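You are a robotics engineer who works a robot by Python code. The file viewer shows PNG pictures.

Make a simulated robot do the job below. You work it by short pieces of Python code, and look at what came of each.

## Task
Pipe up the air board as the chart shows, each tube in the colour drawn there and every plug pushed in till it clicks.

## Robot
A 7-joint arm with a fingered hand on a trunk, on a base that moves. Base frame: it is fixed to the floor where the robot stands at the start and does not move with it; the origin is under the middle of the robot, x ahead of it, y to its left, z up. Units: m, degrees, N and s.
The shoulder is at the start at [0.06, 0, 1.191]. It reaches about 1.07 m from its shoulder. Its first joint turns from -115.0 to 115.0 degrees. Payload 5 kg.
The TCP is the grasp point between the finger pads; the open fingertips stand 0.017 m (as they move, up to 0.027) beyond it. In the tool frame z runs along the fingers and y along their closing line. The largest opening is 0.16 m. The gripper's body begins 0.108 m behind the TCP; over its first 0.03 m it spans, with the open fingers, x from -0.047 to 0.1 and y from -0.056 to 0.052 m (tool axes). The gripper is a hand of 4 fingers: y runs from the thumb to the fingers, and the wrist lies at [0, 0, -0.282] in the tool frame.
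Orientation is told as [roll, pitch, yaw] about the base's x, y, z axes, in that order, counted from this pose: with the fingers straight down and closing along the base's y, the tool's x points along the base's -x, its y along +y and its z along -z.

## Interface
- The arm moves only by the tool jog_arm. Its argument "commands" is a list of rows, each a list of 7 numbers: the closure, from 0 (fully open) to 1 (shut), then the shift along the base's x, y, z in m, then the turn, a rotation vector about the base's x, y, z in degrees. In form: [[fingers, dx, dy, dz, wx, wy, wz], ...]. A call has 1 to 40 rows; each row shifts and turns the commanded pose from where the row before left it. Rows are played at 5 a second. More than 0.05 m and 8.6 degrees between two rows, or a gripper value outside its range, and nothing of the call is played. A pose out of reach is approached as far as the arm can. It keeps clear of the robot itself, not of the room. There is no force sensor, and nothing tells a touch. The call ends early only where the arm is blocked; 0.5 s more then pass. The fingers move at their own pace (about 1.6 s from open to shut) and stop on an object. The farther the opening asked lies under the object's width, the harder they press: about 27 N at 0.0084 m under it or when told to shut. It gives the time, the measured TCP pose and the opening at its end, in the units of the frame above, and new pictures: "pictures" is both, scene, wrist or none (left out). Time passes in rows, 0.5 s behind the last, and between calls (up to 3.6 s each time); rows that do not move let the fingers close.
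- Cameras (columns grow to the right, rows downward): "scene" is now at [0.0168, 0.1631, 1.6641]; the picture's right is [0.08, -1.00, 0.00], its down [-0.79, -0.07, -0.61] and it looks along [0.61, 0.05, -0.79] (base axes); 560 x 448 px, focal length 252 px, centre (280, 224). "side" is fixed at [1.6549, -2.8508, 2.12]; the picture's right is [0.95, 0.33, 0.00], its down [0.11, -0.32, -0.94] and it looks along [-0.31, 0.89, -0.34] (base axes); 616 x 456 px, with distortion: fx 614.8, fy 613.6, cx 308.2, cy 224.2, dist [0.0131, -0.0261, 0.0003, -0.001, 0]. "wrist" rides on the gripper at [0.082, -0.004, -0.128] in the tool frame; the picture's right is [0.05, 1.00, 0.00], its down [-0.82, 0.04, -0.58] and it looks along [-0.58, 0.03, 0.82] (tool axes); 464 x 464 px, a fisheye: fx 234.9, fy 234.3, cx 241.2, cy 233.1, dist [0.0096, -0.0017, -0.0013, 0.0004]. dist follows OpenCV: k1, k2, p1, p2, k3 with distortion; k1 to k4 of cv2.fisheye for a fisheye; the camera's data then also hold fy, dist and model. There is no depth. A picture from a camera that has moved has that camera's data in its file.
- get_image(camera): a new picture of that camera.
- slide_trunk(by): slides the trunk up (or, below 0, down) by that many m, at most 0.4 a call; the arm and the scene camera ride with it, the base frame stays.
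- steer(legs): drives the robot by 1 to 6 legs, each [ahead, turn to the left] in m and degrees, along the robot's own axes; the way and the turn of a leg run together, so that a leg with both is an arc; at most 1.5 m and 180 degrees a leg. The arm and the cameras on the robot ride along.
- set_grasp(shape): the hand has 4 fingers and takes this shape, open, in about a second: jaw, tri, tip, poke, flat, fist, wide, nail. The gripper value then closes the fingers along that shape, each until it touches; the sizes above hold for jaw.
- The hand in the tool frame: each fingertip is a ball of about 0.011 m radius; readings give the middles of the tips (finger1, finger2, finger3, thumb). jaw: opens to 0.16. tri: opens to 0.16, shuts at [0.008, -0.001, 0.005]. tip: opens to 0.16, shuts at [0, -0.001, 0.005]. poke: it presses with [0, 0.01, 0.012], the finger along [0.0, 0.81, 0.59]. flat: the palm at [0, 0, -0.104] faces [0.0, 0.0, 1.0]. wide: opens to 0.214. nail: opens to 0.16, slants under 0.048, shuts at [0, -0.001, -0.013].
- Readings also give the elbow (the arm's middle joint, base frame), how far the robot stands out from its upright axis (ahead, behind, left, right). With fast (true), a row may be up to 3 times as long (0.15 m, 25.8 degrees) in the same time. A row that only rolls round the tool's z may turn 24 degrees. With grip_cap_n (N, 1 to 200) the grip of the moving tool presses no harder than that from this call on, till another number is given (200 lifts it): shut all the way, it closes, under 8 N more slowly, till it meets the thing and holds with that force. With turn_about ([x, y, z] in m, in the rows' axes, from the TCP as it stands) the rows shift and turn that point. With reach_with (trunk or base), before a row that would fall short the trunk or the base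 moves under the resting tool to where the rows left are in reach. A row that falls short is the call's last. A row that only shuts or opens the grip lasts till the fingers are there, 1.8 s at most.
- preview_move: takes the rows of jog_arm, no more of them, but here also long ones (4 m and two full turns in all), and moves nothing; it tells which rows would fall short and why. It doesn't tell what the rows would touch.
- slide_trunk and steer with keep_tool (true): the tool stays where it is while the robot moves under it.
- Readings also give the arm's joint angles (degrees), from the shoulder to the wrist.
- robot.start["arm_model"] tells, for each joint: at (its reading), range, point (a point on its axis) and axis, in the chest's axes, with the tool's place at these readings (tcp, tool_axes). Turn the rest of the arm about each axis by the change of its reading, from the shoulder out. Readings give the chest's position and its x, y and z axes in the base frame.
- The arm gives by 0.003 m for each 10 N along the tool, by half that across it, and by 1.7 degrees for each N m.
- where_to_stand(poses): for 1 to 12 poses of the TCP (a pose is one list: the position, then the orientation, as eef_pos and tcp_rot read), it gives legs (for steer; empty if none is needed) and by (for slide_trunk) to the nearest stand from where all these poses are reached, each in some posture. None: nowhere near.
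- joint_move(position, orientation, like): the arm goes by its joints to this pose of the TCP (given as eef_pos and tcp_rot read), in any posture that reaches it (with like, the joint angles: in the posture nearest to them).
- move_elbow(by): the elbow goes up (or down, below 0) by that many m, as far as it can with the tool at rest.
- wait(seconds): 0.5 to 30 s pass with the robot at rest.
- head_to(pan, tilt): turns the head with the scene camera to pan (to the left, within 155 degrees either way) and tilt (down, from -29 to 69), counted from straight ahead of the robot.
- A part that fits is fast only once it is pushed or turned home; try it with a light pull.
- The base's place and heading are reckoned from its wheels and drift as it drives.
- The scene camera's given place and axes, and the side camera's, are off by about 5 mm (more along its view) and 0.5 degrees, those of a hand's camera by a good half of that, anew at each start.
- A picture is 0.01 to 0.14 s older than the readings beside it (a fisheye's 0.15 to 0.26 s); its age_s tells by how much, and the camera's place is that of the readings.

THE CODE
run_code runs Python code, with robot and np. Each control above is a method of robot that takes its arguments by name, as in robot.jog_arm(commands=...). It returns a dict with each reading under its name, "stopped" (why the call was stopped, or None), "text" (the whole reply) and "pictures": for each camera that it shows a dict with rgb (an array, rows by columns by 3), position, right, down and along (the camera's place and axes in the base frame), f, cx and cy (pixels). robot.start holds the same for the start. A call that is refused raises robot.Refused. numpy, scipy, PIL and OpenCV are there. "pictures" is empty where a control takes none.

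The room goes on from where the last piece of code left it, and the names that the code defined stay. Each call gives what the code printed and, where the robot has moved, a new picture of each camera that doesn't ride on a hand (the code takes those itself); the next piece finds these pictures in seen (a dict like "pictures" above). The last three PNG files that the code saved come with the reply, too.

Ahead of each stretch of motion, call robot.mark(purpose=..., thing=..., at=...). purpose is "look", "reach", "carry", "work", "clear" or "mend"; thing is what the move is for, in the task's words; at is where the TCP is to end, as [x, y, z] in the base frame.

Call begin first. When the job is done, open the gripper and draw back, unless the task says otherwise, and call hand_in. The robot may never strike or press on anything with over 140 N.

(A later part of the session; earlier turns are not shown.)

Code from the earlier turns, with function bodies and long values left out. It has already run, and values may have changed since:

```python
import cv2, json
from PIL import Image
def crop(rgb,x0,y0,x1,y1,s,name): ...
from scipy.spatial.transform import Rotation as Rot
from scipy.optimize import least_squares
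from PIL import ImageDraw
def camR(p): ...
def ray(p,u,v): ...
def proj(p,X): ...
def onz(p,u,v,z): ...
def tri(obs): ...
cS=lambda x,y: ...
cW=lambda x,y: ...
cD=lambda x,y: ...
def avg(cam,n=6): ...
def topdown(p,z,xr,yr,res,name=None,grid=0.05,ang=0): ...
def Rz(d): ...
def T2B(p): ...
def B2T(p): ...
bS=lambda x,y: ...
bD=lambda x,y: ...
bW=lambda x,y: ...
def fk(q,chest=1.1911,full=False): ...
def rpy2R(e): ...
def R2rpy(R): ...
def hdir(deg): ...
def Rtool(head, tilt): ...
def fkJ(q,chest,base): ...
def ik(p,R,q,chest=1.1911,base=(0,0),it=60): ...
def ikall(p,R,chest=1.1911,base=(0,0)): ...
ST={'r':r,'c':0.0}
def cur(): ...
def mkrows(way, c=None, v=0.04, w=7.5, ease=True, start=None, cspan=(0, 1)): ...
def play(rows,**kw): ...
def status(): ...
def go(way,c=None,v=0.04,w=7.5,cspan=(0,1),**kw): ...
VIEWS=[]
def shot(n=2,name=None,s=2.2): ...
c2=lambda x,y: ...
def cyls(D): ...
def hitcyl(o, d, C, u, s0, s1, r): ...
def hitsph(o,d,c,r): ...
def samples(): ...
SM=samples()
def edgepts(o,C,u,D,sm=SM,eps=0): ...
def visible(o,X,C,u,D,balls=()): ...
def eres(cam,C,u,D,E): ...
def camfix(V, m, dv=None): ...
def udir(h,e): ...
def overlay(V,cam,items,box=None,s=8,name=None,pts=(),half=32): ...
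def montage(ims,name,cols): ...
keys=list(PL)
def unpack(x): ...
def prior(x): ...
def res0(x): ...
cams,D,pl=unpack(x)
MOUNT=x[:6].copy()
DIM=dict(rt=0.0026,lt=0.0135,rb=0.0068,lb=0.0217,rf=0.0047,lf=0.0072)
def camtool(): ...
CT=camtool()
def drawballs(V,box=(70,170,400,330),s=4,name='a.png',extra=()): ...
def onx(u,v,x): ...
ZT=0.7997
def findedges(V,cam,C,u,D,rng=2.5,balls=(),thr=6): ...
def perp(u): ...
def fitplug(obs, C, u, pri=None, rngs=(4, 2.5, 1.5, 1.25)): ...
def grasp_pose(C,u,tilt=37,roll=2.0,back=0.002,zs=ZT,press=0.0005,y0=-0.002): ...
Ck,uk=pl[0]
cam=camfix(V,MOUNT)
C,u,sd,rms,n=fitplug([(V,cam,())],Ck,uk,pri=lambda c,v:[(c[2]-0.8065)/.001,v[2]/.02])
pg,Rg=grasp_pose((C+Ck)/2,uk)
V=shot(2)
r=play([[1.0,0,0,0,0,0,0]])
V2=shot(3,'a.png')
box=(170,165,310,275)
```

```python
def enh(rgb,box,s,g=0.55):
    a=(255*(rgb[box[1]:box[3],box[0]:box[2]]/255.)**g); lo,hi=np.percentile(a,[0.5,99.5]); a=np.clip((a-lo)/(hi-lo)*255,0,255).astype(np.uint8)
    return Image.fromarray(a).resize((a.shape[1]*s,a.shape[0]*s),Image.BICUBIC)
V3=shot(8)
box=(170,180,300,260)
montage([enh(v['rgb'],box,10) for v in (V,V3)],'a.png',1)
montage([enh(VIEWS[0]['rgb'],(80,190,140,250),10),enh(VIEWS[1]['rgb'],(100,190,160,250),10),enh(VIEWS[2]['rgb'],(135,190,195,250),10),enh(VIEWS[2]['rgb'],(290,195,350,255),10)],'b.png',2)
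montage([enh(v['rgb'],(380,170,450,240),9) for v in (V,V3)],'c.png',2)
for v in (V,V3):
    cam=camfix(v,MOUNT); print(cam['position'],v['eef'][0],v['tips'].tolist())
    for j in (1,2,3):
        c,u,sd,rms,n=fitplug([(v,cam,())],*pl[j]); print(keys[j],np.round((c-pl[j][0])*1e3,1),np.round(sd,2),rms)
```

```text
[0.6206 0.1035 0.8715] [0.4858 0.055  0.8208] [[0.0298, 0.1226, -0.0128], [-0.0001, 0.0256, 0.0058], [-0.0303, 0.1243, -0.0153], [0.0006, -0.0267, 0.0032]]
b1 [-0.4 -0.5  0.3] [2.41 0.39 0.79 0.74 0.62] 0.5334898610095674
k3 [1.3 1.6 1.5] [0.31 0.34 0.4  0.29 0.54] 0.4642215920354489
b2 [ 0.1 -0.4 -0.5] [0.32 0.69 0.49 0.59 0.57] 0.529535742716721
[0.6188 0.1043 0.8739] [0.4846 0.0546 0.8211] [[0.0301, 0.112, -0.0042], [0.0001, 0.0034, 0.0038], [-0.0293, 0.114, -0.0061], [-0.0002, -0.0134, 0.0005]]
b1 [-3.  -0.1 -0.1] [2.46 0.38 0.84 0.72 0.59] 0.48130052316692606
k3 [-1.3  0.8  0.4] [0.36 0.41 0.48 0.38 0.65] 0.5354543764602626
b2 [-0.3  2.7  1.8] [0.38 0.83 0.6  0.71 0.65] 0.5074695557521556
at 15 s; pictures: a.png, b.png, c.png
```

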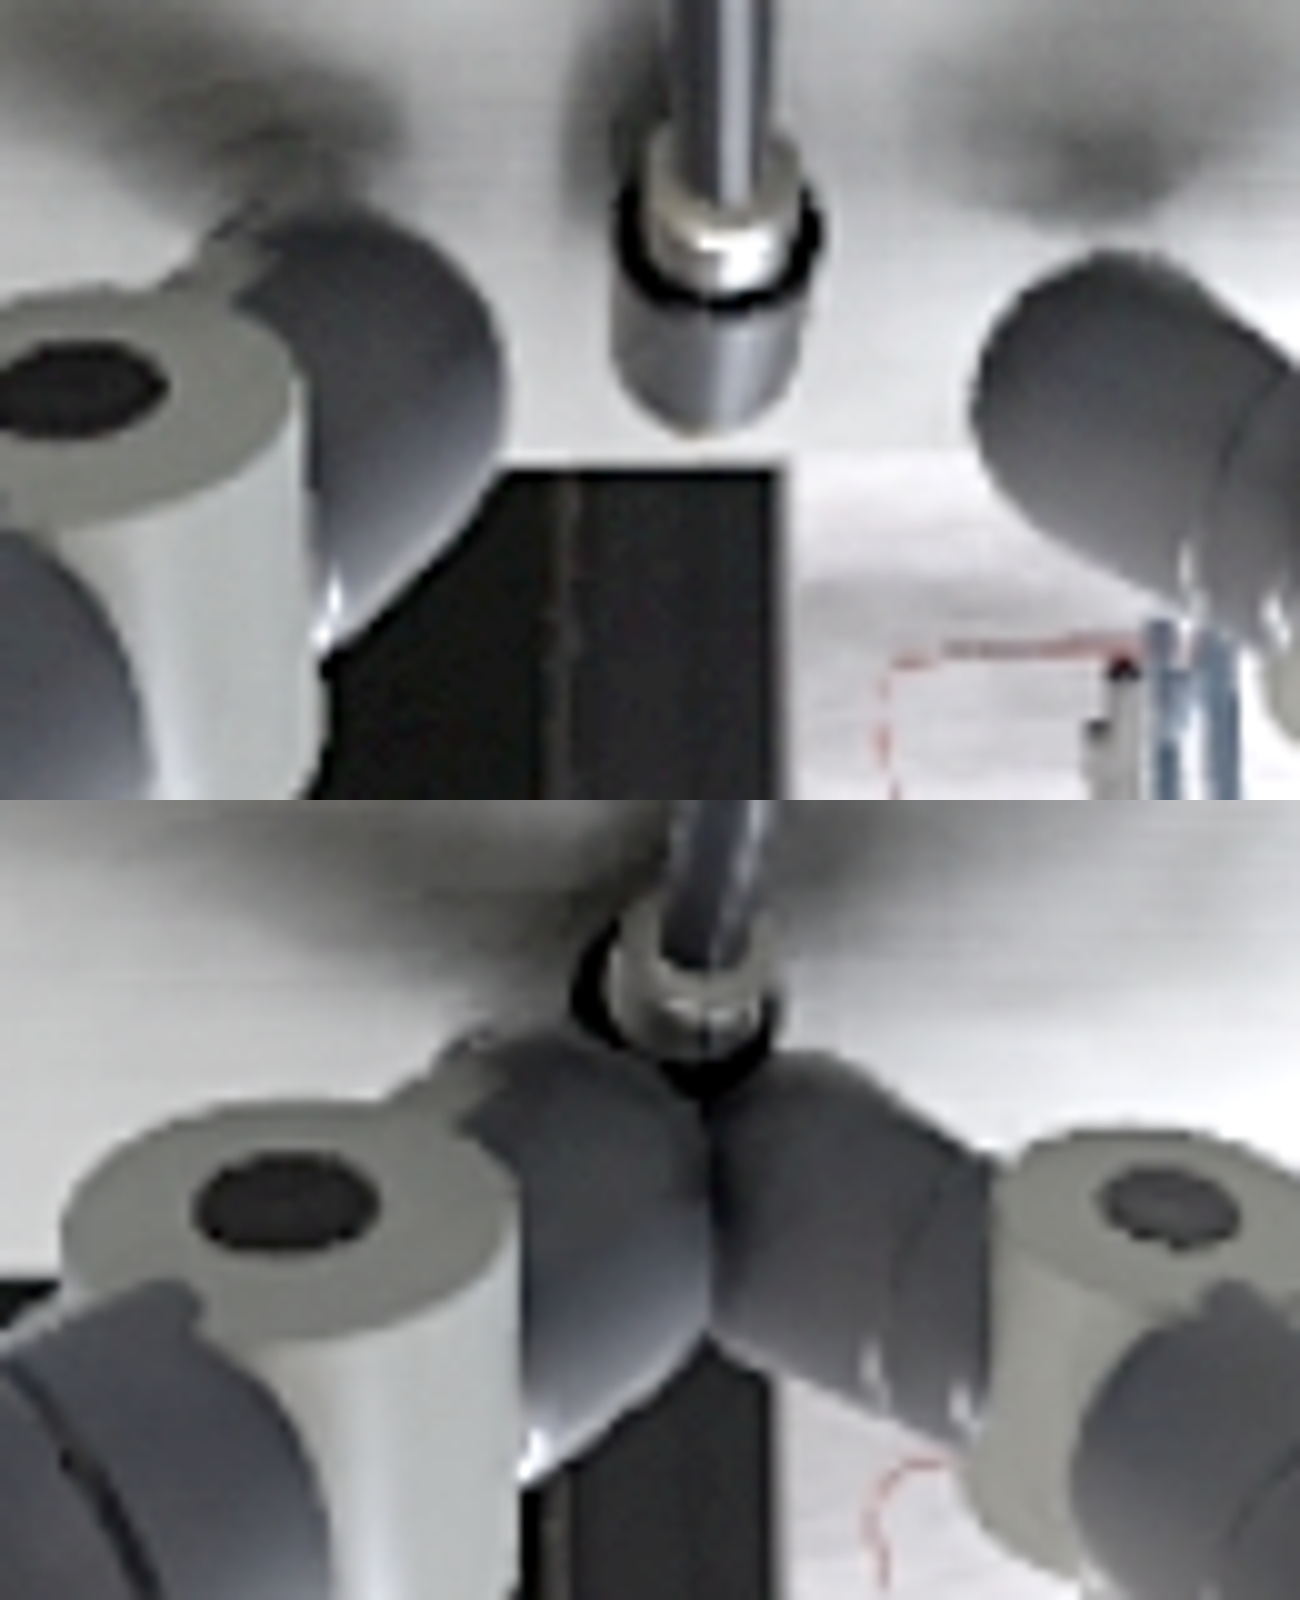

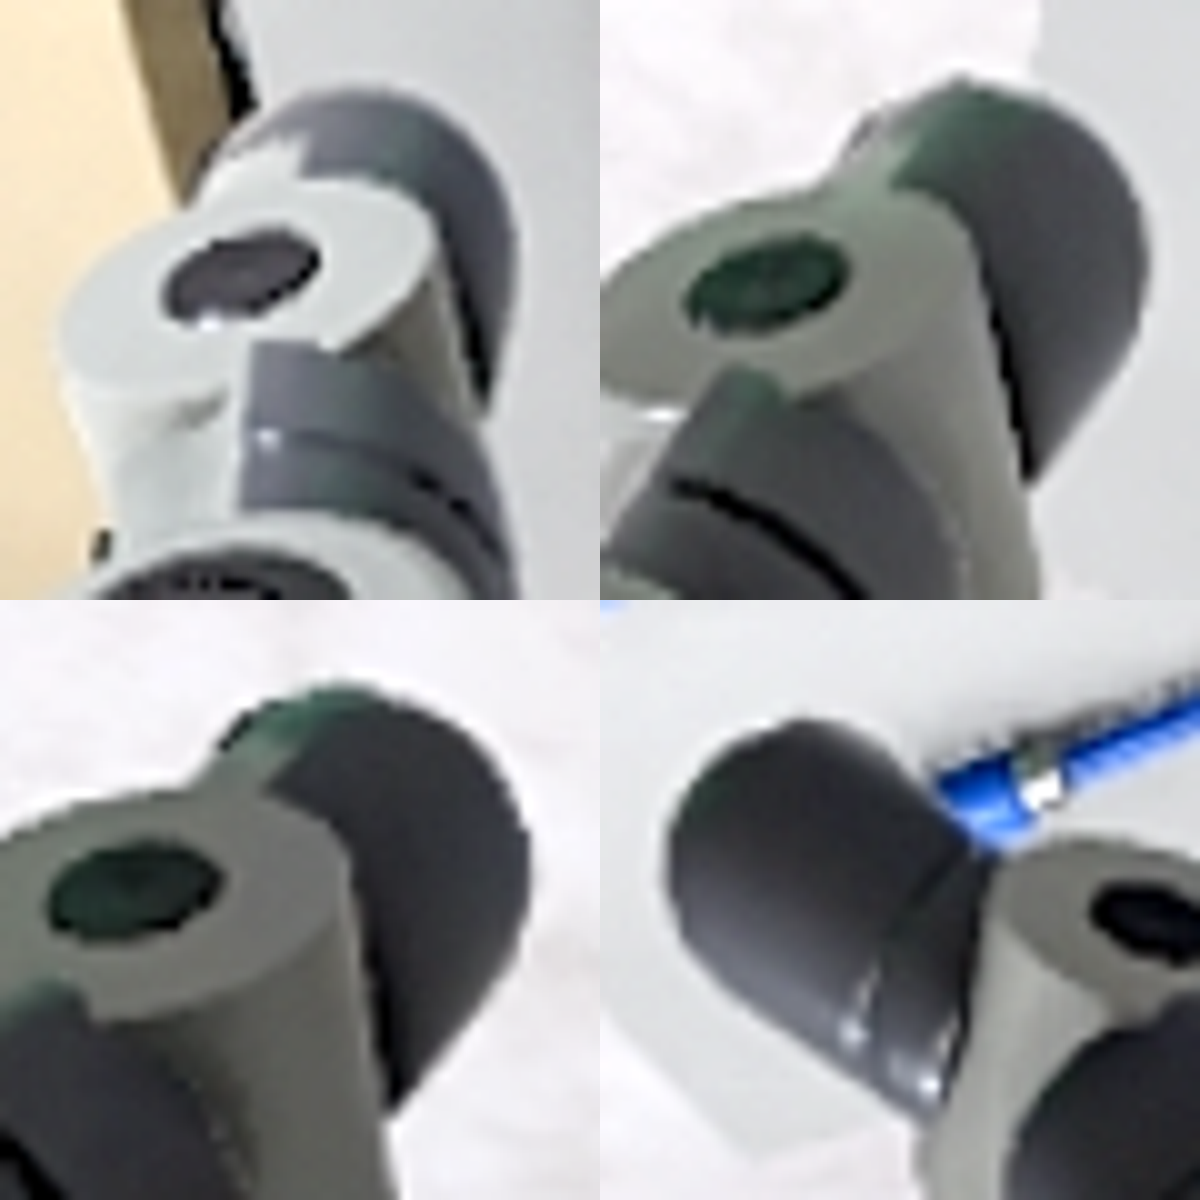

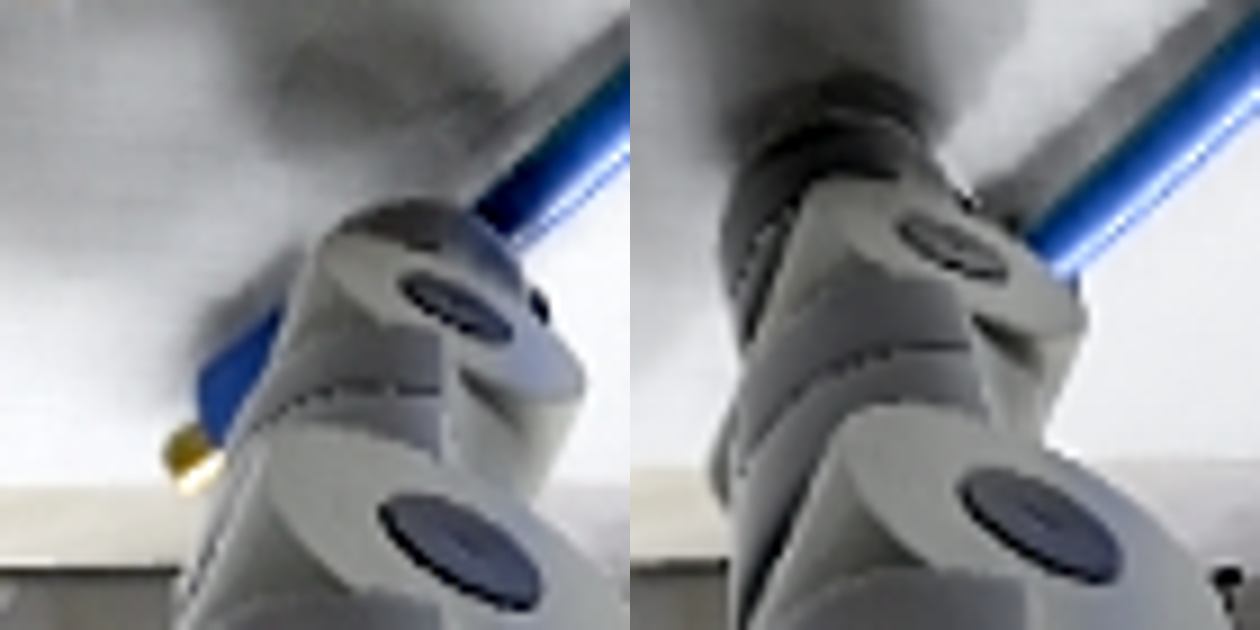

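```python
robot.mark(purpose='mend',thing='black tube, near plug',at=[0.4857,0.055,0.821])
r=play([[0.83,0,0,0.002,0,0,0],[0.83,0,0,0.002,0,0,0],[0.83,0,0,0,0,0,0]]); status(); print(r['fingertips'])
V4=shot(4); cam=camfix(V4,MOUNT)
C,u,sd,rms,n=fitplug([(V4,cam,())],Ck,uk,pri=lambda c,v:[(c[2]-0.8068)/.001,v[2]/.02],rngs=(5,3,2,1.25)); print(C,u,sd,rms,n,Ck,uk)
montage([enh(V4['rgb'],(170,180,300,260),10),overlay(V4,cam,[(C,u)],box=(170,180,300,260),s=10)],'a.png',1)
```

```text
t 15.6 tcp [0.4847 0.0544 0.8198] T [ 0.4674 -0.1393  0.8198] rot [2.8, -36.9, -164.7] open 0.0304 | meas-cmd mm [-1.  -1.1 -1. ] deg [-0.21 -0.13  0.23] q [-5.6, 56.5, -24.8, 104.4, -4.8, 70.9, 49.6]
[[0.0306, 0.1144, -0.0064], [-0.0002, 0.0221, 0.0059], [-0.0293, 0.114, -0.0061], [-0.0004, -0.0279, 0.0034]]
[0.4814 0.0565 0.8075] [-0.9729 -0.2298  0.0243] [1.7815 0.638  0.7564 0.6908 0.702 ] 0.5168496543964238 62 [0.4804 0.0555 0.8065] [-0.9575 -0.2882  0.0134]
at 17 s; pictures: scene, side, a.png
```

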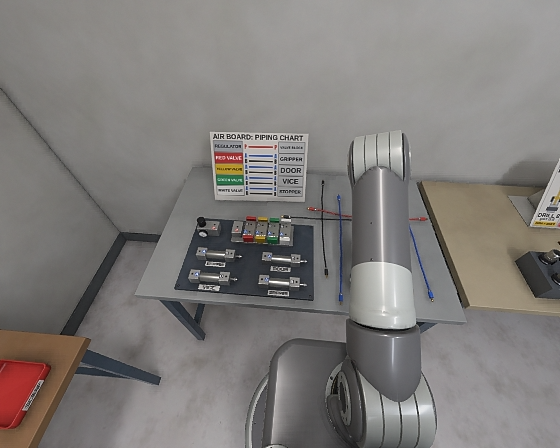

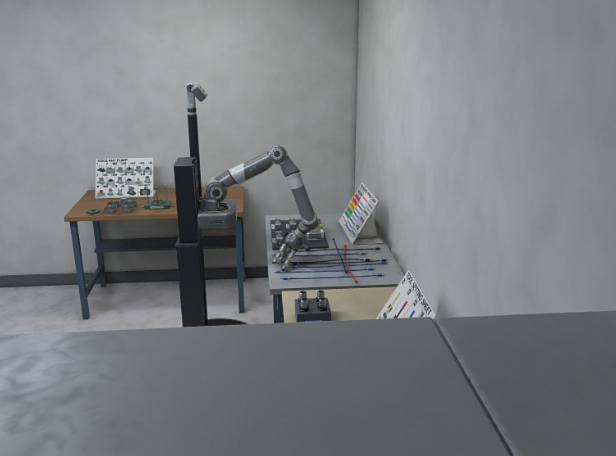

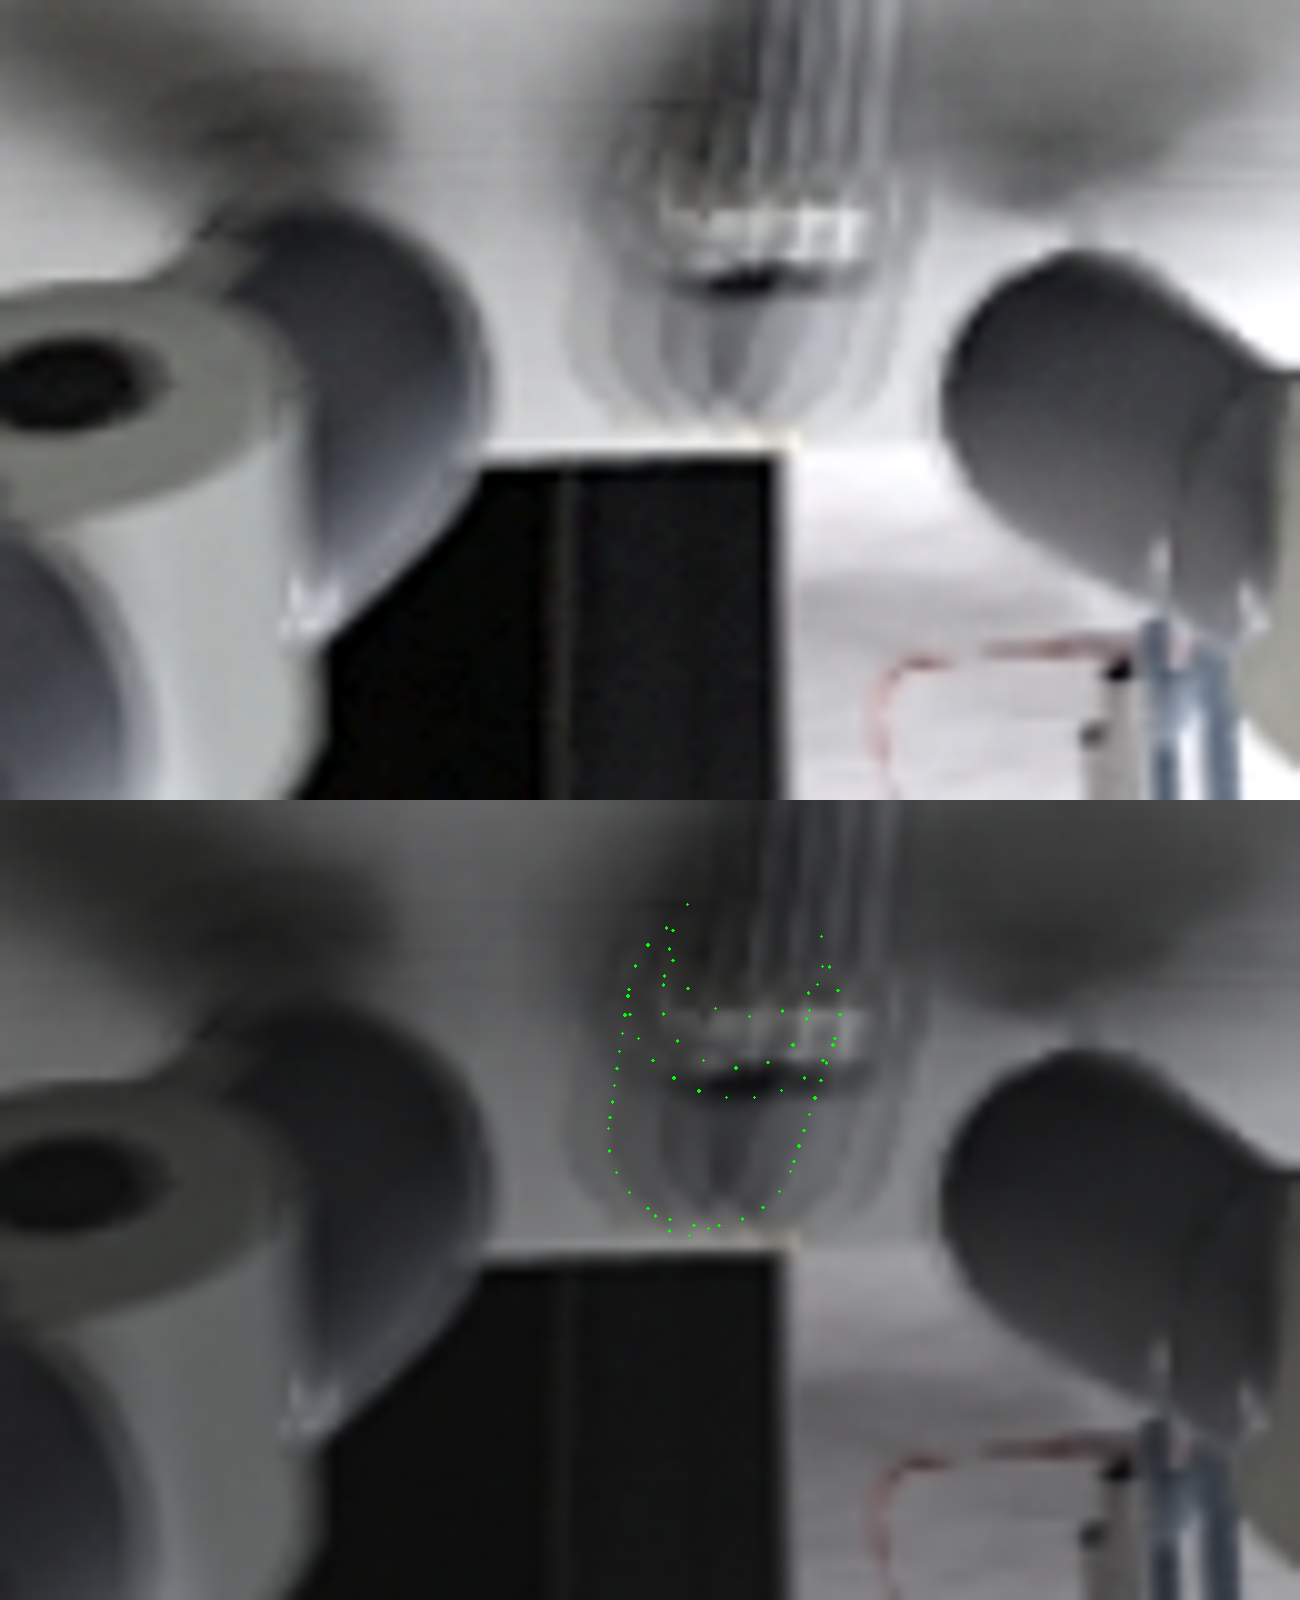

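```python
r=robot.wait(seconds=1.0); ST['r']=r; status(); print(r['fingertips'])
V4=shot(2); cam=camfix(V4,MOUNT)
C,u,sd,rms,n=fitplug([(V4,cam,())],Ck,uk,pri=lambda c,v:[(c[2]-0.8068)/.001,v[2]/.02],rngs=(5,3,2,1.25)); print(C,u,sd,rms,n,Ck,uk)
montage([enh(V4['rgb'],(170,180,300,260),8),overlay(V4,cam,[(C,u)],box=(170,180,300,260),s=8)],'a.png',1)
enh(V4['rgb'],(340,140,464,260),7).save('b.png')
print(cam['position'],V4['eef'][0]+V4['eef'][1]@CT['position'])
```

```text
t 18.2 tcp [0.484  0.055  0.8208] T [ 0.467  -0.1385  0.8208] rot [2.4, -37.0, -164.4] open 0.0277 | meas-cmd mm [-1.7 -0.5  0. ] deg [0.07 0.05 0.29] q [-5.2, 56.5, -24.6, 104.3, -4.8, 71.2, 49.2]
[[0.0301, 0.1237, -0.0144], [-0.0003, 0.0241, 0.0062], [-0.0294, 0.1228, -0.0125], [-0.0001, -0.0265, 0.0043]]
[0.4839 0.0542 0.8074] [-0.9512 -0.3087 -0.0015] [1.7103 0.724  0.7934 0.7632 0.86  ] 0.725792395115623 57 [0.4804 0.0555 0.8065] [-0.9575 -0.2882  0.0134]
[0.6192 0.1057 0.8733] [0.6185 0.104  0.873 ]
at 18 s; pictures: scene, side, a.png, b.png
```

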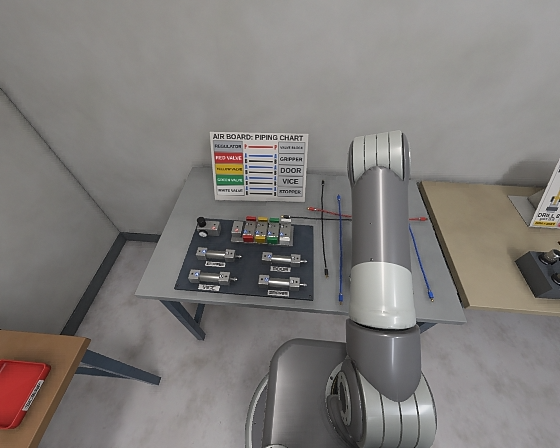

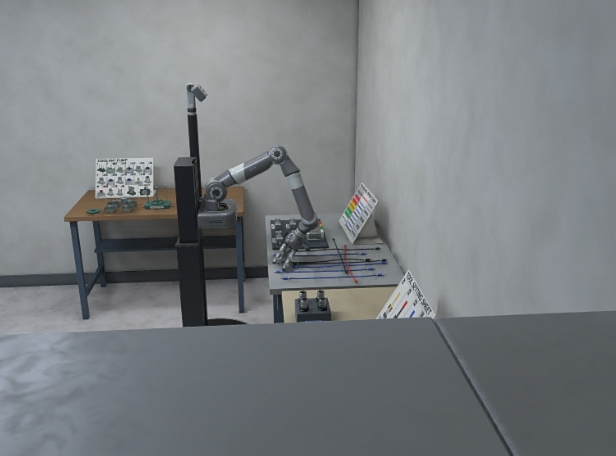

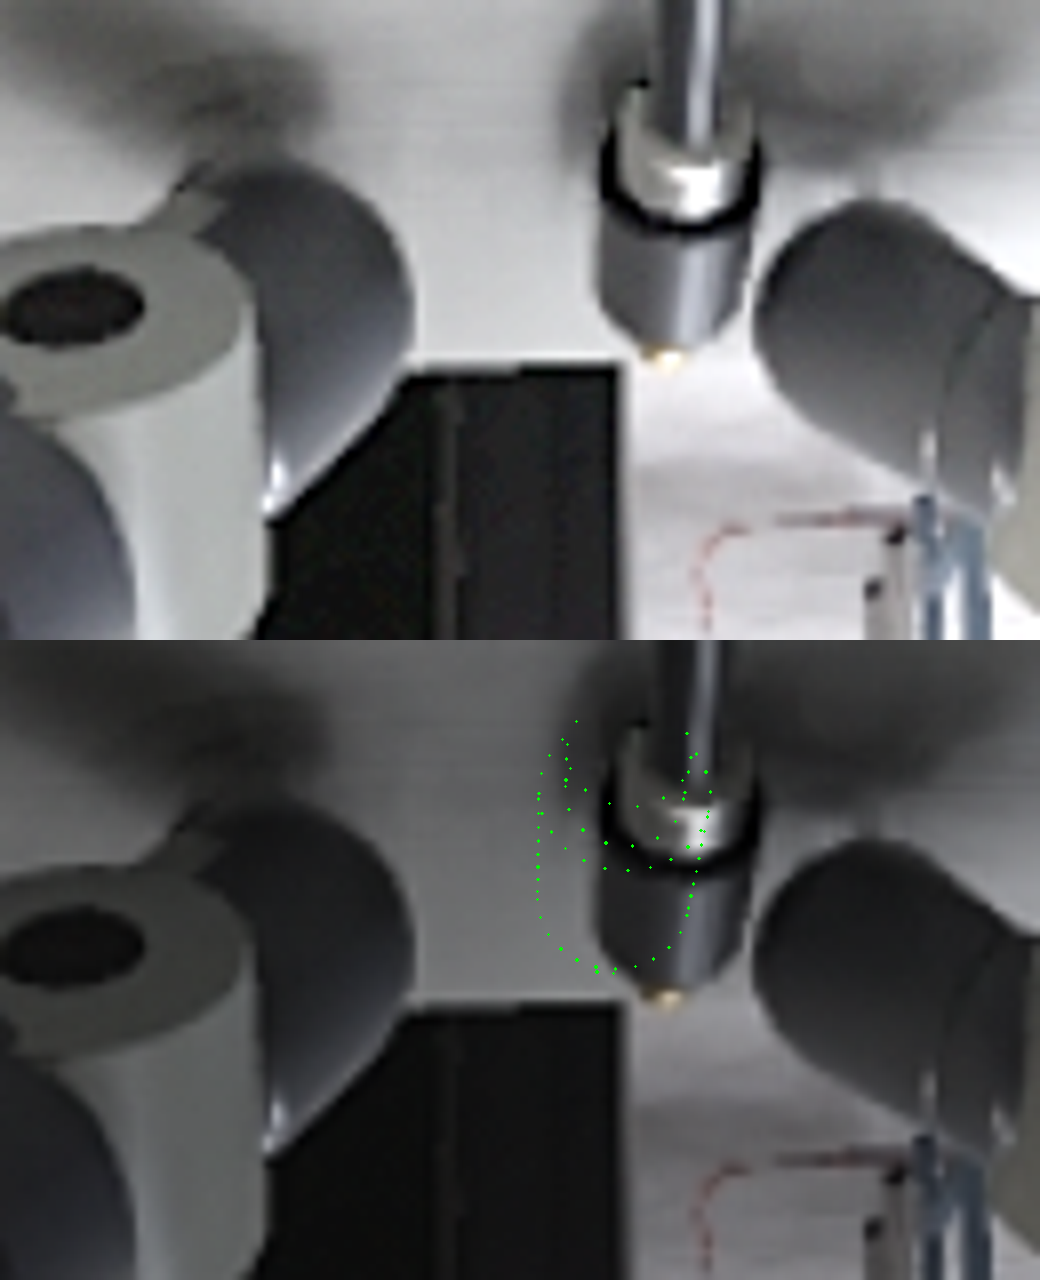

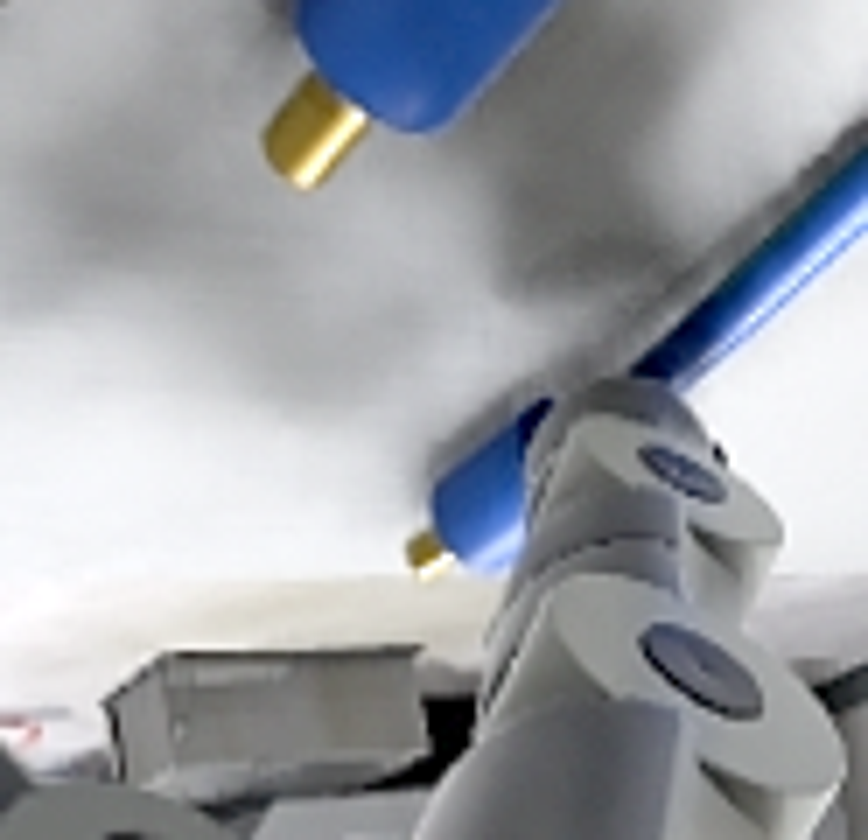

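```python
C0=Ck+0.0095*Rg[:,1]*[1,1,0]
C,u,sd,rms,n=fitplug([(V4,cam,())],C0,uk,pri=lambda c,v:[(c[2]-0.8068)/.001,v[2]/.05],rngs=(4,3,2,1.25)); print(C,u,sd,rms,n)
pg2,Rg2=grasp_pose(C,uk,roll=0.7); pg2[2]=0.8198
go([(pg2,Rg2)],v=0.004)
r=play([[1.0,0,0,0,0,0,0]],grip_cap_n=6); status(); print(r['fingertips'])
V5=shot(1); r=robot.wait(seconds=0.5); ST['r']=r; status(); print(r['fingertips']); V6=shot(2)
montage([enh(v['rgb'],(170,180,300,260),8) for v in (V5,V6)],'a.png',1)
```

```text
[0.4819 0.048  0.807 ] [-0.9484 -0.2943  0.1177] [1.4604 0.5998 0.6195 0.4679 0.7861] 0.7176891704583243 71
t 19.4 tcp [0.4864 0.0463 0.8211] T [ 0.4658 -0.1474  0.8211] rot [0.9, -37.2, -163.4] open 0.0296 | meas-cmd mm [-0.6 -1.2  1.3] deg [-0.08  0.19  0.39] q [-3.6, 56.7, -24.4, 104.0, -5.0, 71.5, 47.4]
t 21.1 tcp [0.4867 0.0465 0.8214] T [ 0.4662 -0.1474  0.8214] rot [1.2, -37.1, -163.7] open 0.0037 | meas-cmd mm [-0.3 -1.   1.6] deg [-0.28  0.03  0.27] q [-3.9, 56.7, -24.5, 104.0, -5.1, 71.4, 47.7]
[[0.0295, 0.1185, -0.0086], [0.0003, 0.0109, 0.006], [-0.03, 0.1099, -0.0027], [0.0003, -0.0171, 0.0035]]
t 22.1 tcp [0.4877 0.0469 0.8208] T [ 0.4673 -0.1474  0.8208] rot [1.9, -36.9, -164.0] open 0.0035 | meas-cmd mm [ 0.7 -0.6  1. ] deg [-0.76 -0.32  0.39] q [-4.3, 56.6, -24.8, 104.1, -5.2, 71.1, 48.2]
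[[0.0298, 0.1131, -0.0052], [0.0003, 0.0087, 0.0067], [-0.0298, 0.1071, -0.0012], [-0.0001, -0.016, 0.004]]
at 23 s; pictures: scene, side, a.png
```

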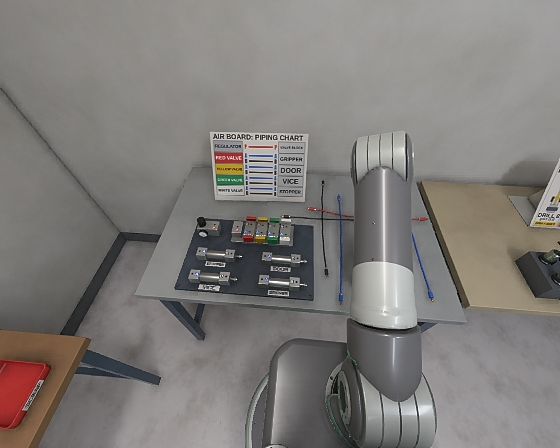

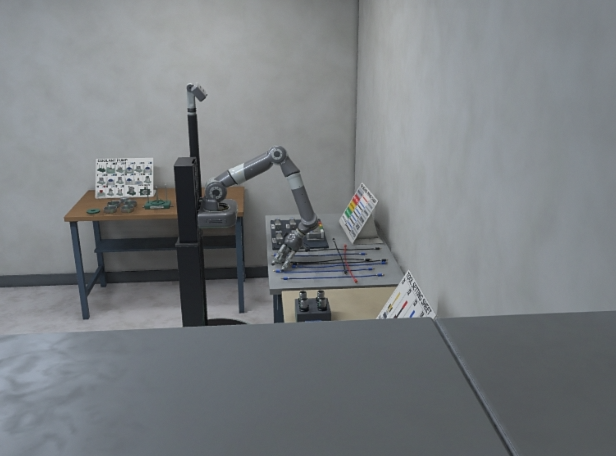

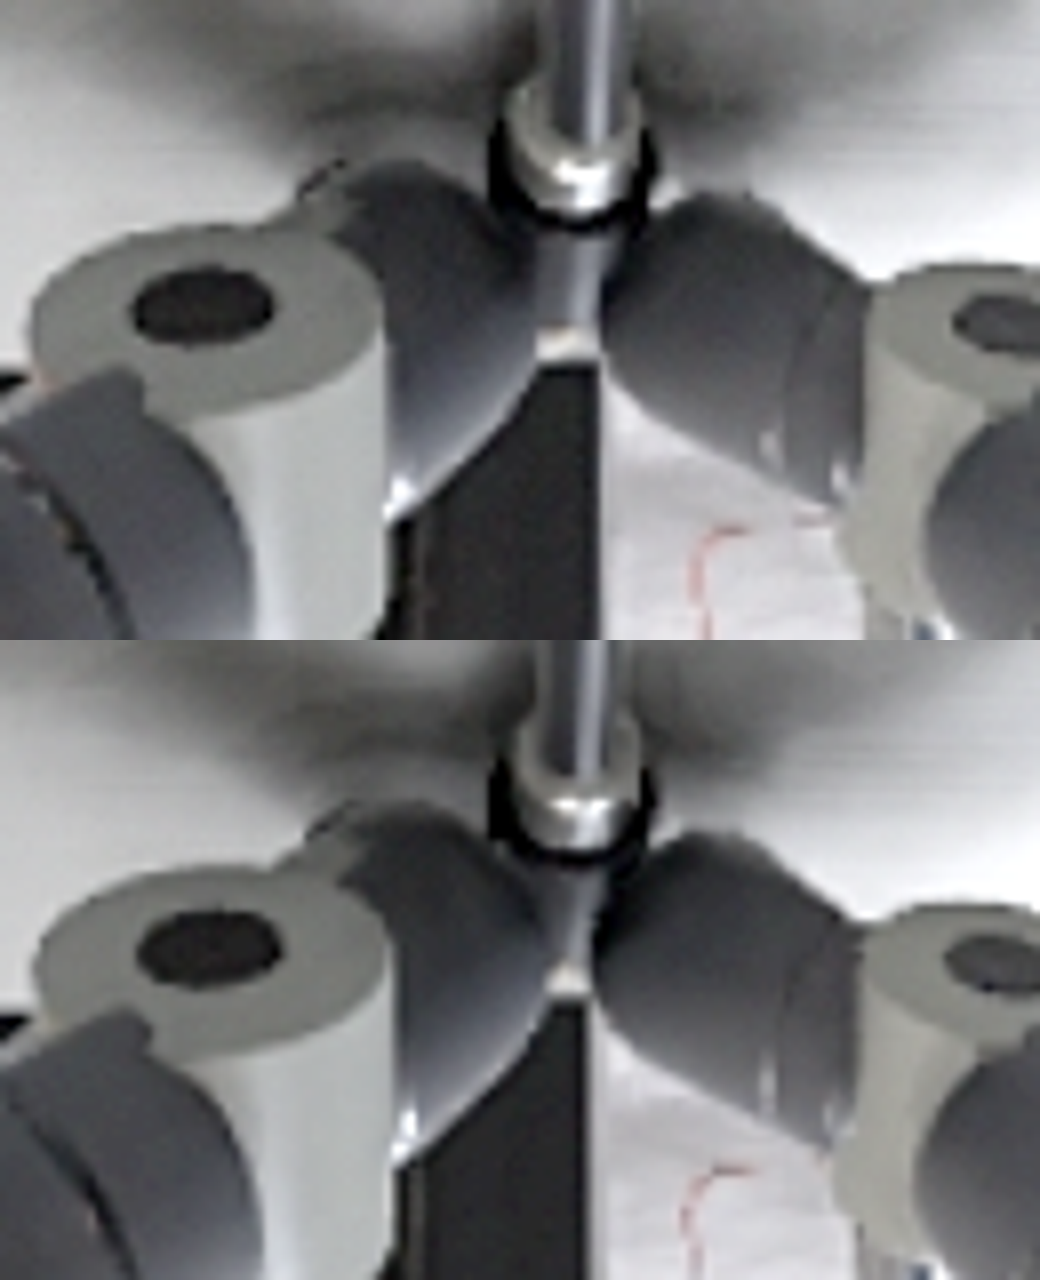

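```python
p,R=ST['cmd']; go([(p+[0,0,0.012],R)],v=0.005); print(ST['r']['fingertips'])
V7=shot(1)
enh(V7['rgb'],(170,160,300,260),8).save('a.png')
```

```text
t 23.8 tcp [0.4853 0.0464 0.8314] T [ 0.4649 -0.1469  0.8314] rot [0.8, -37.2, -163.8] open 0.0007 | meas-cmd mm [-1.7 -1.1 -0.4] deg [ 0.    0.21 -0.07] q [-3.8, 55.3, -24.8, 104.5, -5.6, 72.5, 47.2]
[[0.0299, 0.1132, -0.0041], [0.0001, 0.0067, 0.005], [-0.0301, 0.112, -0.0038], [-0.0004, -0.0128, 0.003]]
at 24 s; pictures: scene, side, a.png
```

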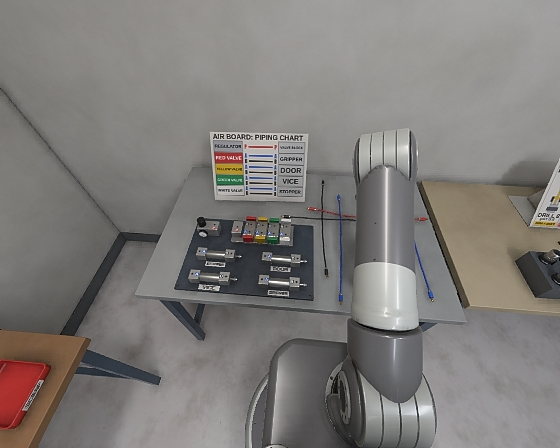

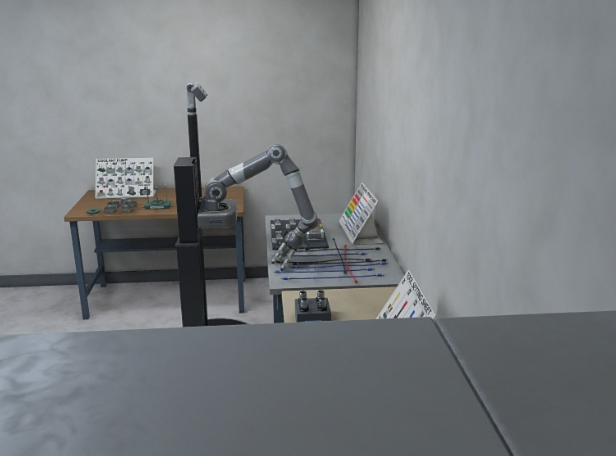

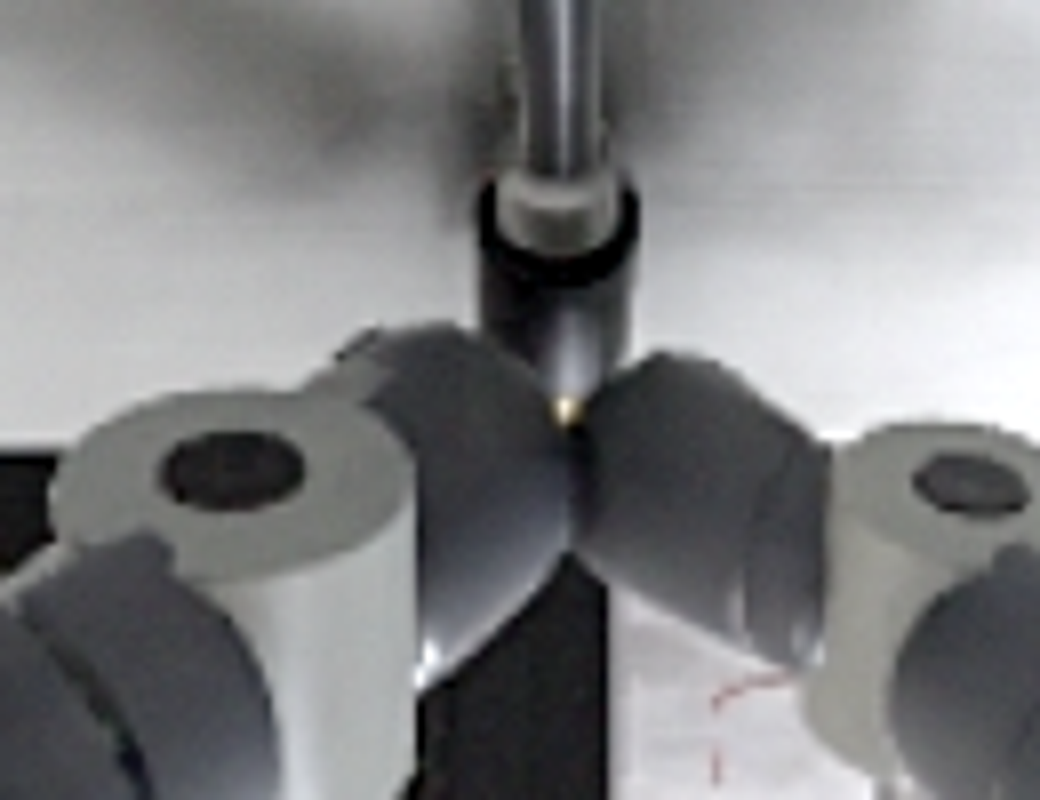

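```python
p,R=ST['cmd']; go([(p+[0,0,0.025],R)],c=0.8,v=0.012,cspan=(0,0.3))
r=robot.set_grasp(shape='nail'); ST['r']=r; ST['c']=0.0; print(r['fingertips'],r['opening'])
r=play([[0.85,0,0,0,0,0,0]],grip_cap_n=200); status(); print(r['fingertips'])
r=robot.wait(seconds=0.5); ST['r']=r; status(); print(r['fingertips'])
V8=shot(3,'a.png')
enh(V8['rgb'],(130,150,350,290),6).save('b.png')
```

```text
t 25.0 tcp [0.4862 0.0474 0.8547] T [ 0.4661 -0.1463  0.8547] rot [0.9, -37.1, -163.9] open 0.0315 | meas-cmd mm [-0.8 -0.1 -2.1] deg [-0.05  0.09 -0.11] q [-4.5, 52.3, -25.7, 105.6, -7.4, 74.8, 46.6]
[[0.0298, 0.125, -0.0151], [0.0005, 0.09, 0.0052], [-0.0301, 0.1214, -0.0121], [-0.0002, -0.0897, 0.0052]] 0.1597
t 28.8 tcp [0.4863 0.0474 0.8545] T [ 0.4662 -0.1464  0.8545] rot [0.8, -37.2, -163.8] open 0.0257 | meas-cmd mm [-0.7 -0.1 -2.3] deg [ 0.    0.21 -0.07] q [-4.5, 52.4, -25.7, 105.6, -7.4, 74.8, 46.6]
[[0.03, 0.1236, -0.0144], [0.0001, 0.0204, -0.0124], [-0.0298, 0.121, -0.0115], [0.0001, -0.0262, -0.0136]]
t 29.3 tcp [0.4863 0.0474 0.8545] T [ 0.4662 -0.1464  0.8545] rot [0.8, -37.2, -163.8] open 0.023 | meas-cmd mm [-0.7 -0.1 -2.3] deg [ 0.    0.21 -0.07] q [-4.5, 52.4, -25.7, 105.6, -7.4, 74.8, 46.6]
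[[0.0307, 0.1247, -0.0148], [0.0, 0.0219, -0.0123], [-0.0292, 0.1252, -0.0152], [-0.0004, -0.0246, -0.0146]]
at 29 s; pictures: scene, side, a.png, b.png
```

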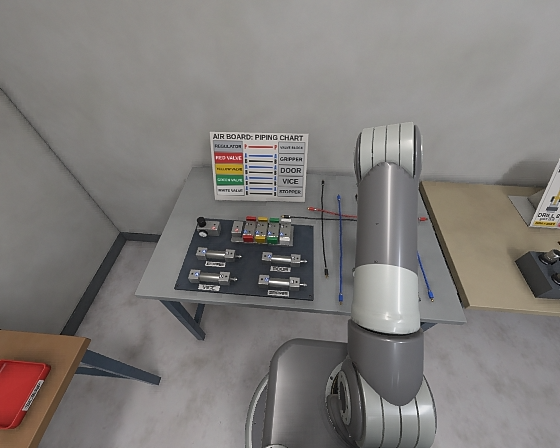

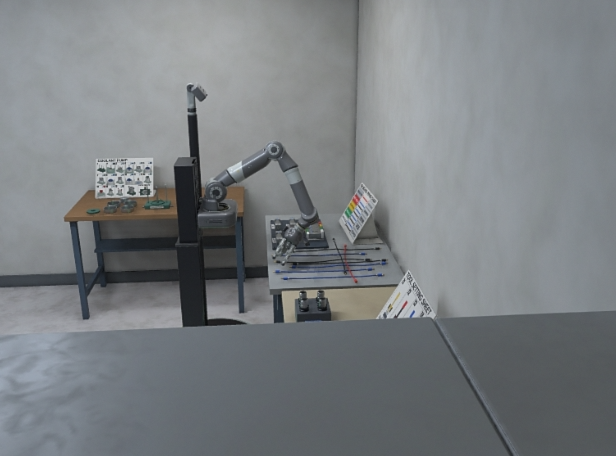

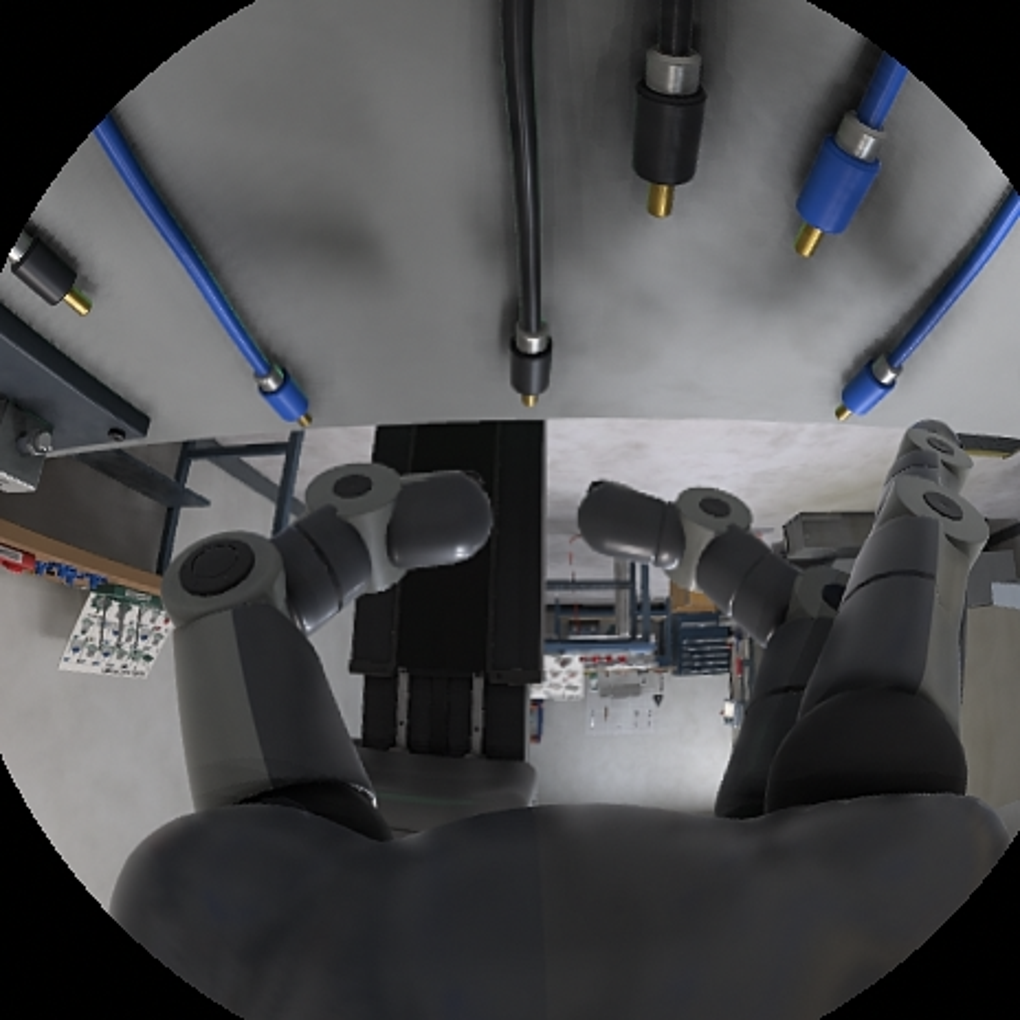

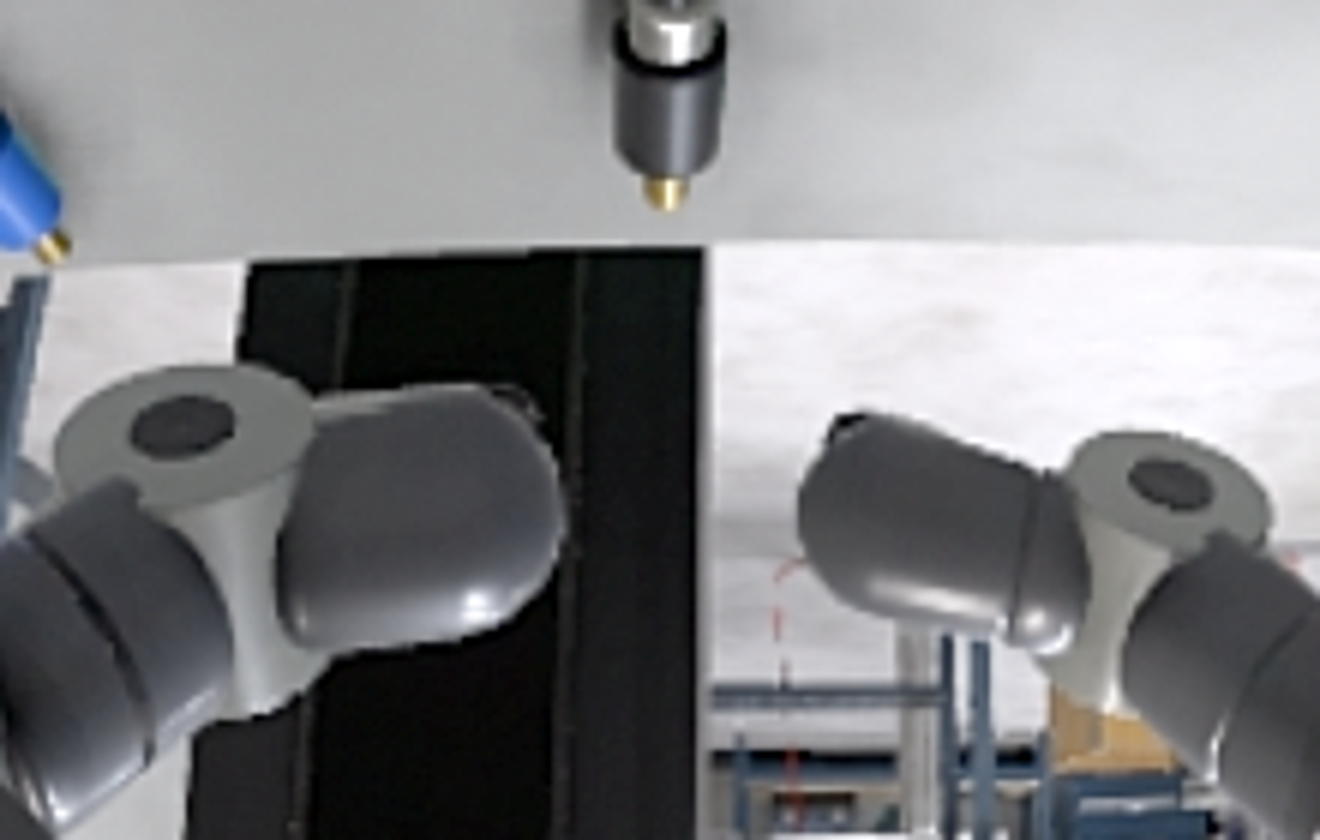

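```python
cam=camfix(V8,MOUNT)
C,u,sd,rms,n=fitplug([(V8,cam,())],C,uk,pri=lambda c,v:[(c[2]-0.8068)/.001,v[2]/.03],rngs=(5,3,2,1.25)); print(C,u,sd,rms,n)
def nail_pose(C,u,tilt=0,roll=1.5,back=0.0,h=0.0135,zs=ZT,y0=-0.0005):
    head=np.degrees(np.arctan2(u[1],u[0])); R=Rtool(head,tilt); ph=hdir(head)
    R=Rot.from_rotvec(ph*np.radians(roll)).as_matrix()@R
    Q=C-ph*back; Q[2]=zs+h
    return Q-R@[0,y0,-0.013],R
pn,Rn=nail_pose(C,u); print(pn,R2rpy(Rn),[np.round((pn+Rn@t)[2]-ZT,4) for t in V8['tips']])
robot.mark(purpose='reach',thing='black tube, near plug',at=list(map(float,pn)))
go([(pn+[0,0,0.025],Rn),(pn+[0,0,0.012],Rn)],v=0.015)
V9=shot(2); cam=camfix(V9,MOUNT)
C,u,sd,rms,n=fitplug([(V9,cam,())],C,u,pri=lambda c,v:[(c[2]-0.8068)/.001,v[2]/.03],rngs=(4,3,2,1.25)); print(C,u,sd,rms,n)
montage([enh(V9['rgb'],(170,160,300,270),8),overlay(V9,cam,[(C,u)],box=(170,160,300,270),s=8)],'a.png',2)
```

```text
[0.4808 0.0499 0.8077] [-0.9484 -0.314   0.0448] [1.0862 0.3656 0.7216 0.3479 0.6431] 0.4907500596791785 83
[0.4811 0.0491 0.8002] [   1.5       0.     -161.6804] [np.float64(0.0186), np.float64(0.0134), np.float64(0.019), np.float64(0.0145)]
t 31.2 tcp [0.481  0.0488 0.8109] T [ 0.4618 -0.143   0.8109] rot [1.6, 0.1, -161.4] open 0.0235 | meas-cmd mm [-0.1 -0.3 -1.3] deg [-0.06 -0.13  0.28] q [11.5, 36.9, -8.8, 136.5, 28.4, 8.4, 43.4]
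[0.4825 0.0495 0.8073] [-0.9482 -0.3121  0.0586] [0.4771 0.2331 0.774  0.352  0.9071] 0.6663171217360413 76
at 31 s; pictures: scene, side
```

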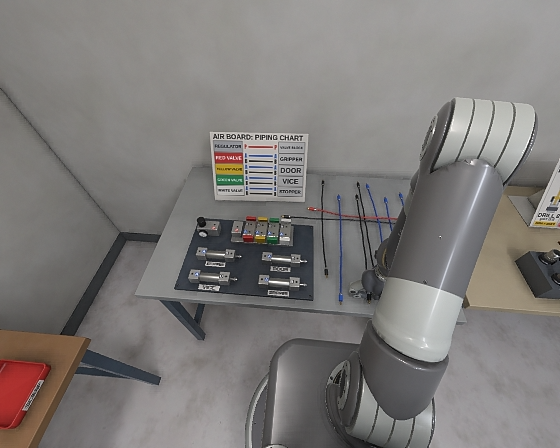

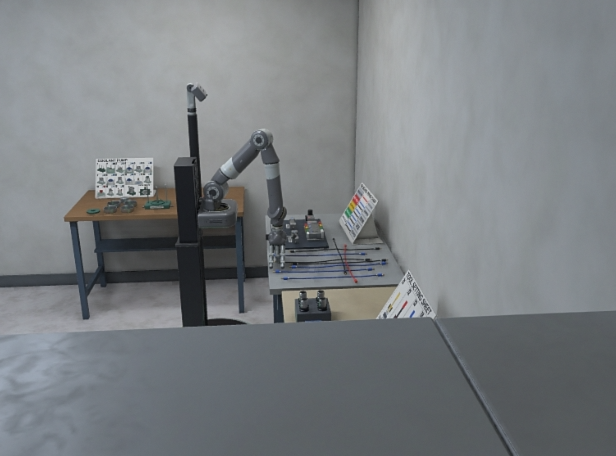

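```python
pn,Rn=nail_pose(C,u,h=0.0135)
go([(pn,Rn)],v=0.006); print(ST['r']['fingertips'])
Va=shot(1)
r=play([[1.0,0,0,0,0,0,0]],grip_cap_n=5); status(); print(r['fingertips'])
Vb=shot(2)
montage([enh(v['rgb'],(170,180,300,260),8) for v in (Va,Vb)],'a.png',1)
```

```text
t 32.4 tcp [0.4835 0.0475 0.7992] T [ 0.4636 -0.1452  0.7992] rot [1.5, 0.1, -161.5] open 0.0235 | meas-cmd mm [ 0.7 -1.2 -1. ] deg [ 0.03 -0.09  0.28] q [13.2, 38.9, -7.2, 135.7, 29.2, 6.7, 43.3]
[[0.0307, 0.1247, -0.0148], [0.0, 0.0219, -0.0123], [-0.0292, 0.1252, -0.0152], [-0.0004, -0.0246, -0.0146]]
t 33.7 tcp [0.4835 0.0473 0.7997] T [ 0.4635 -0.1454  0.7997] rot [1.8, 0.3, -161.7] open 0.0085 | meas-cmd mm [ 0.7 -1.4 -0.5] deg [-0.19 -0.38  0.08] q [12.7, 38.9, -7.4, 135.9, 29.3, 6.5, 43.6]
[[0.0301, 0.1207, -0.0111], [-0.0002, 0.0121, -0.0121], [-0.0305, 0.1151, -0.0077], [0.0001, -0.0187, -0.0142]]
at 34 s; pictures: scene, side, a.png
```

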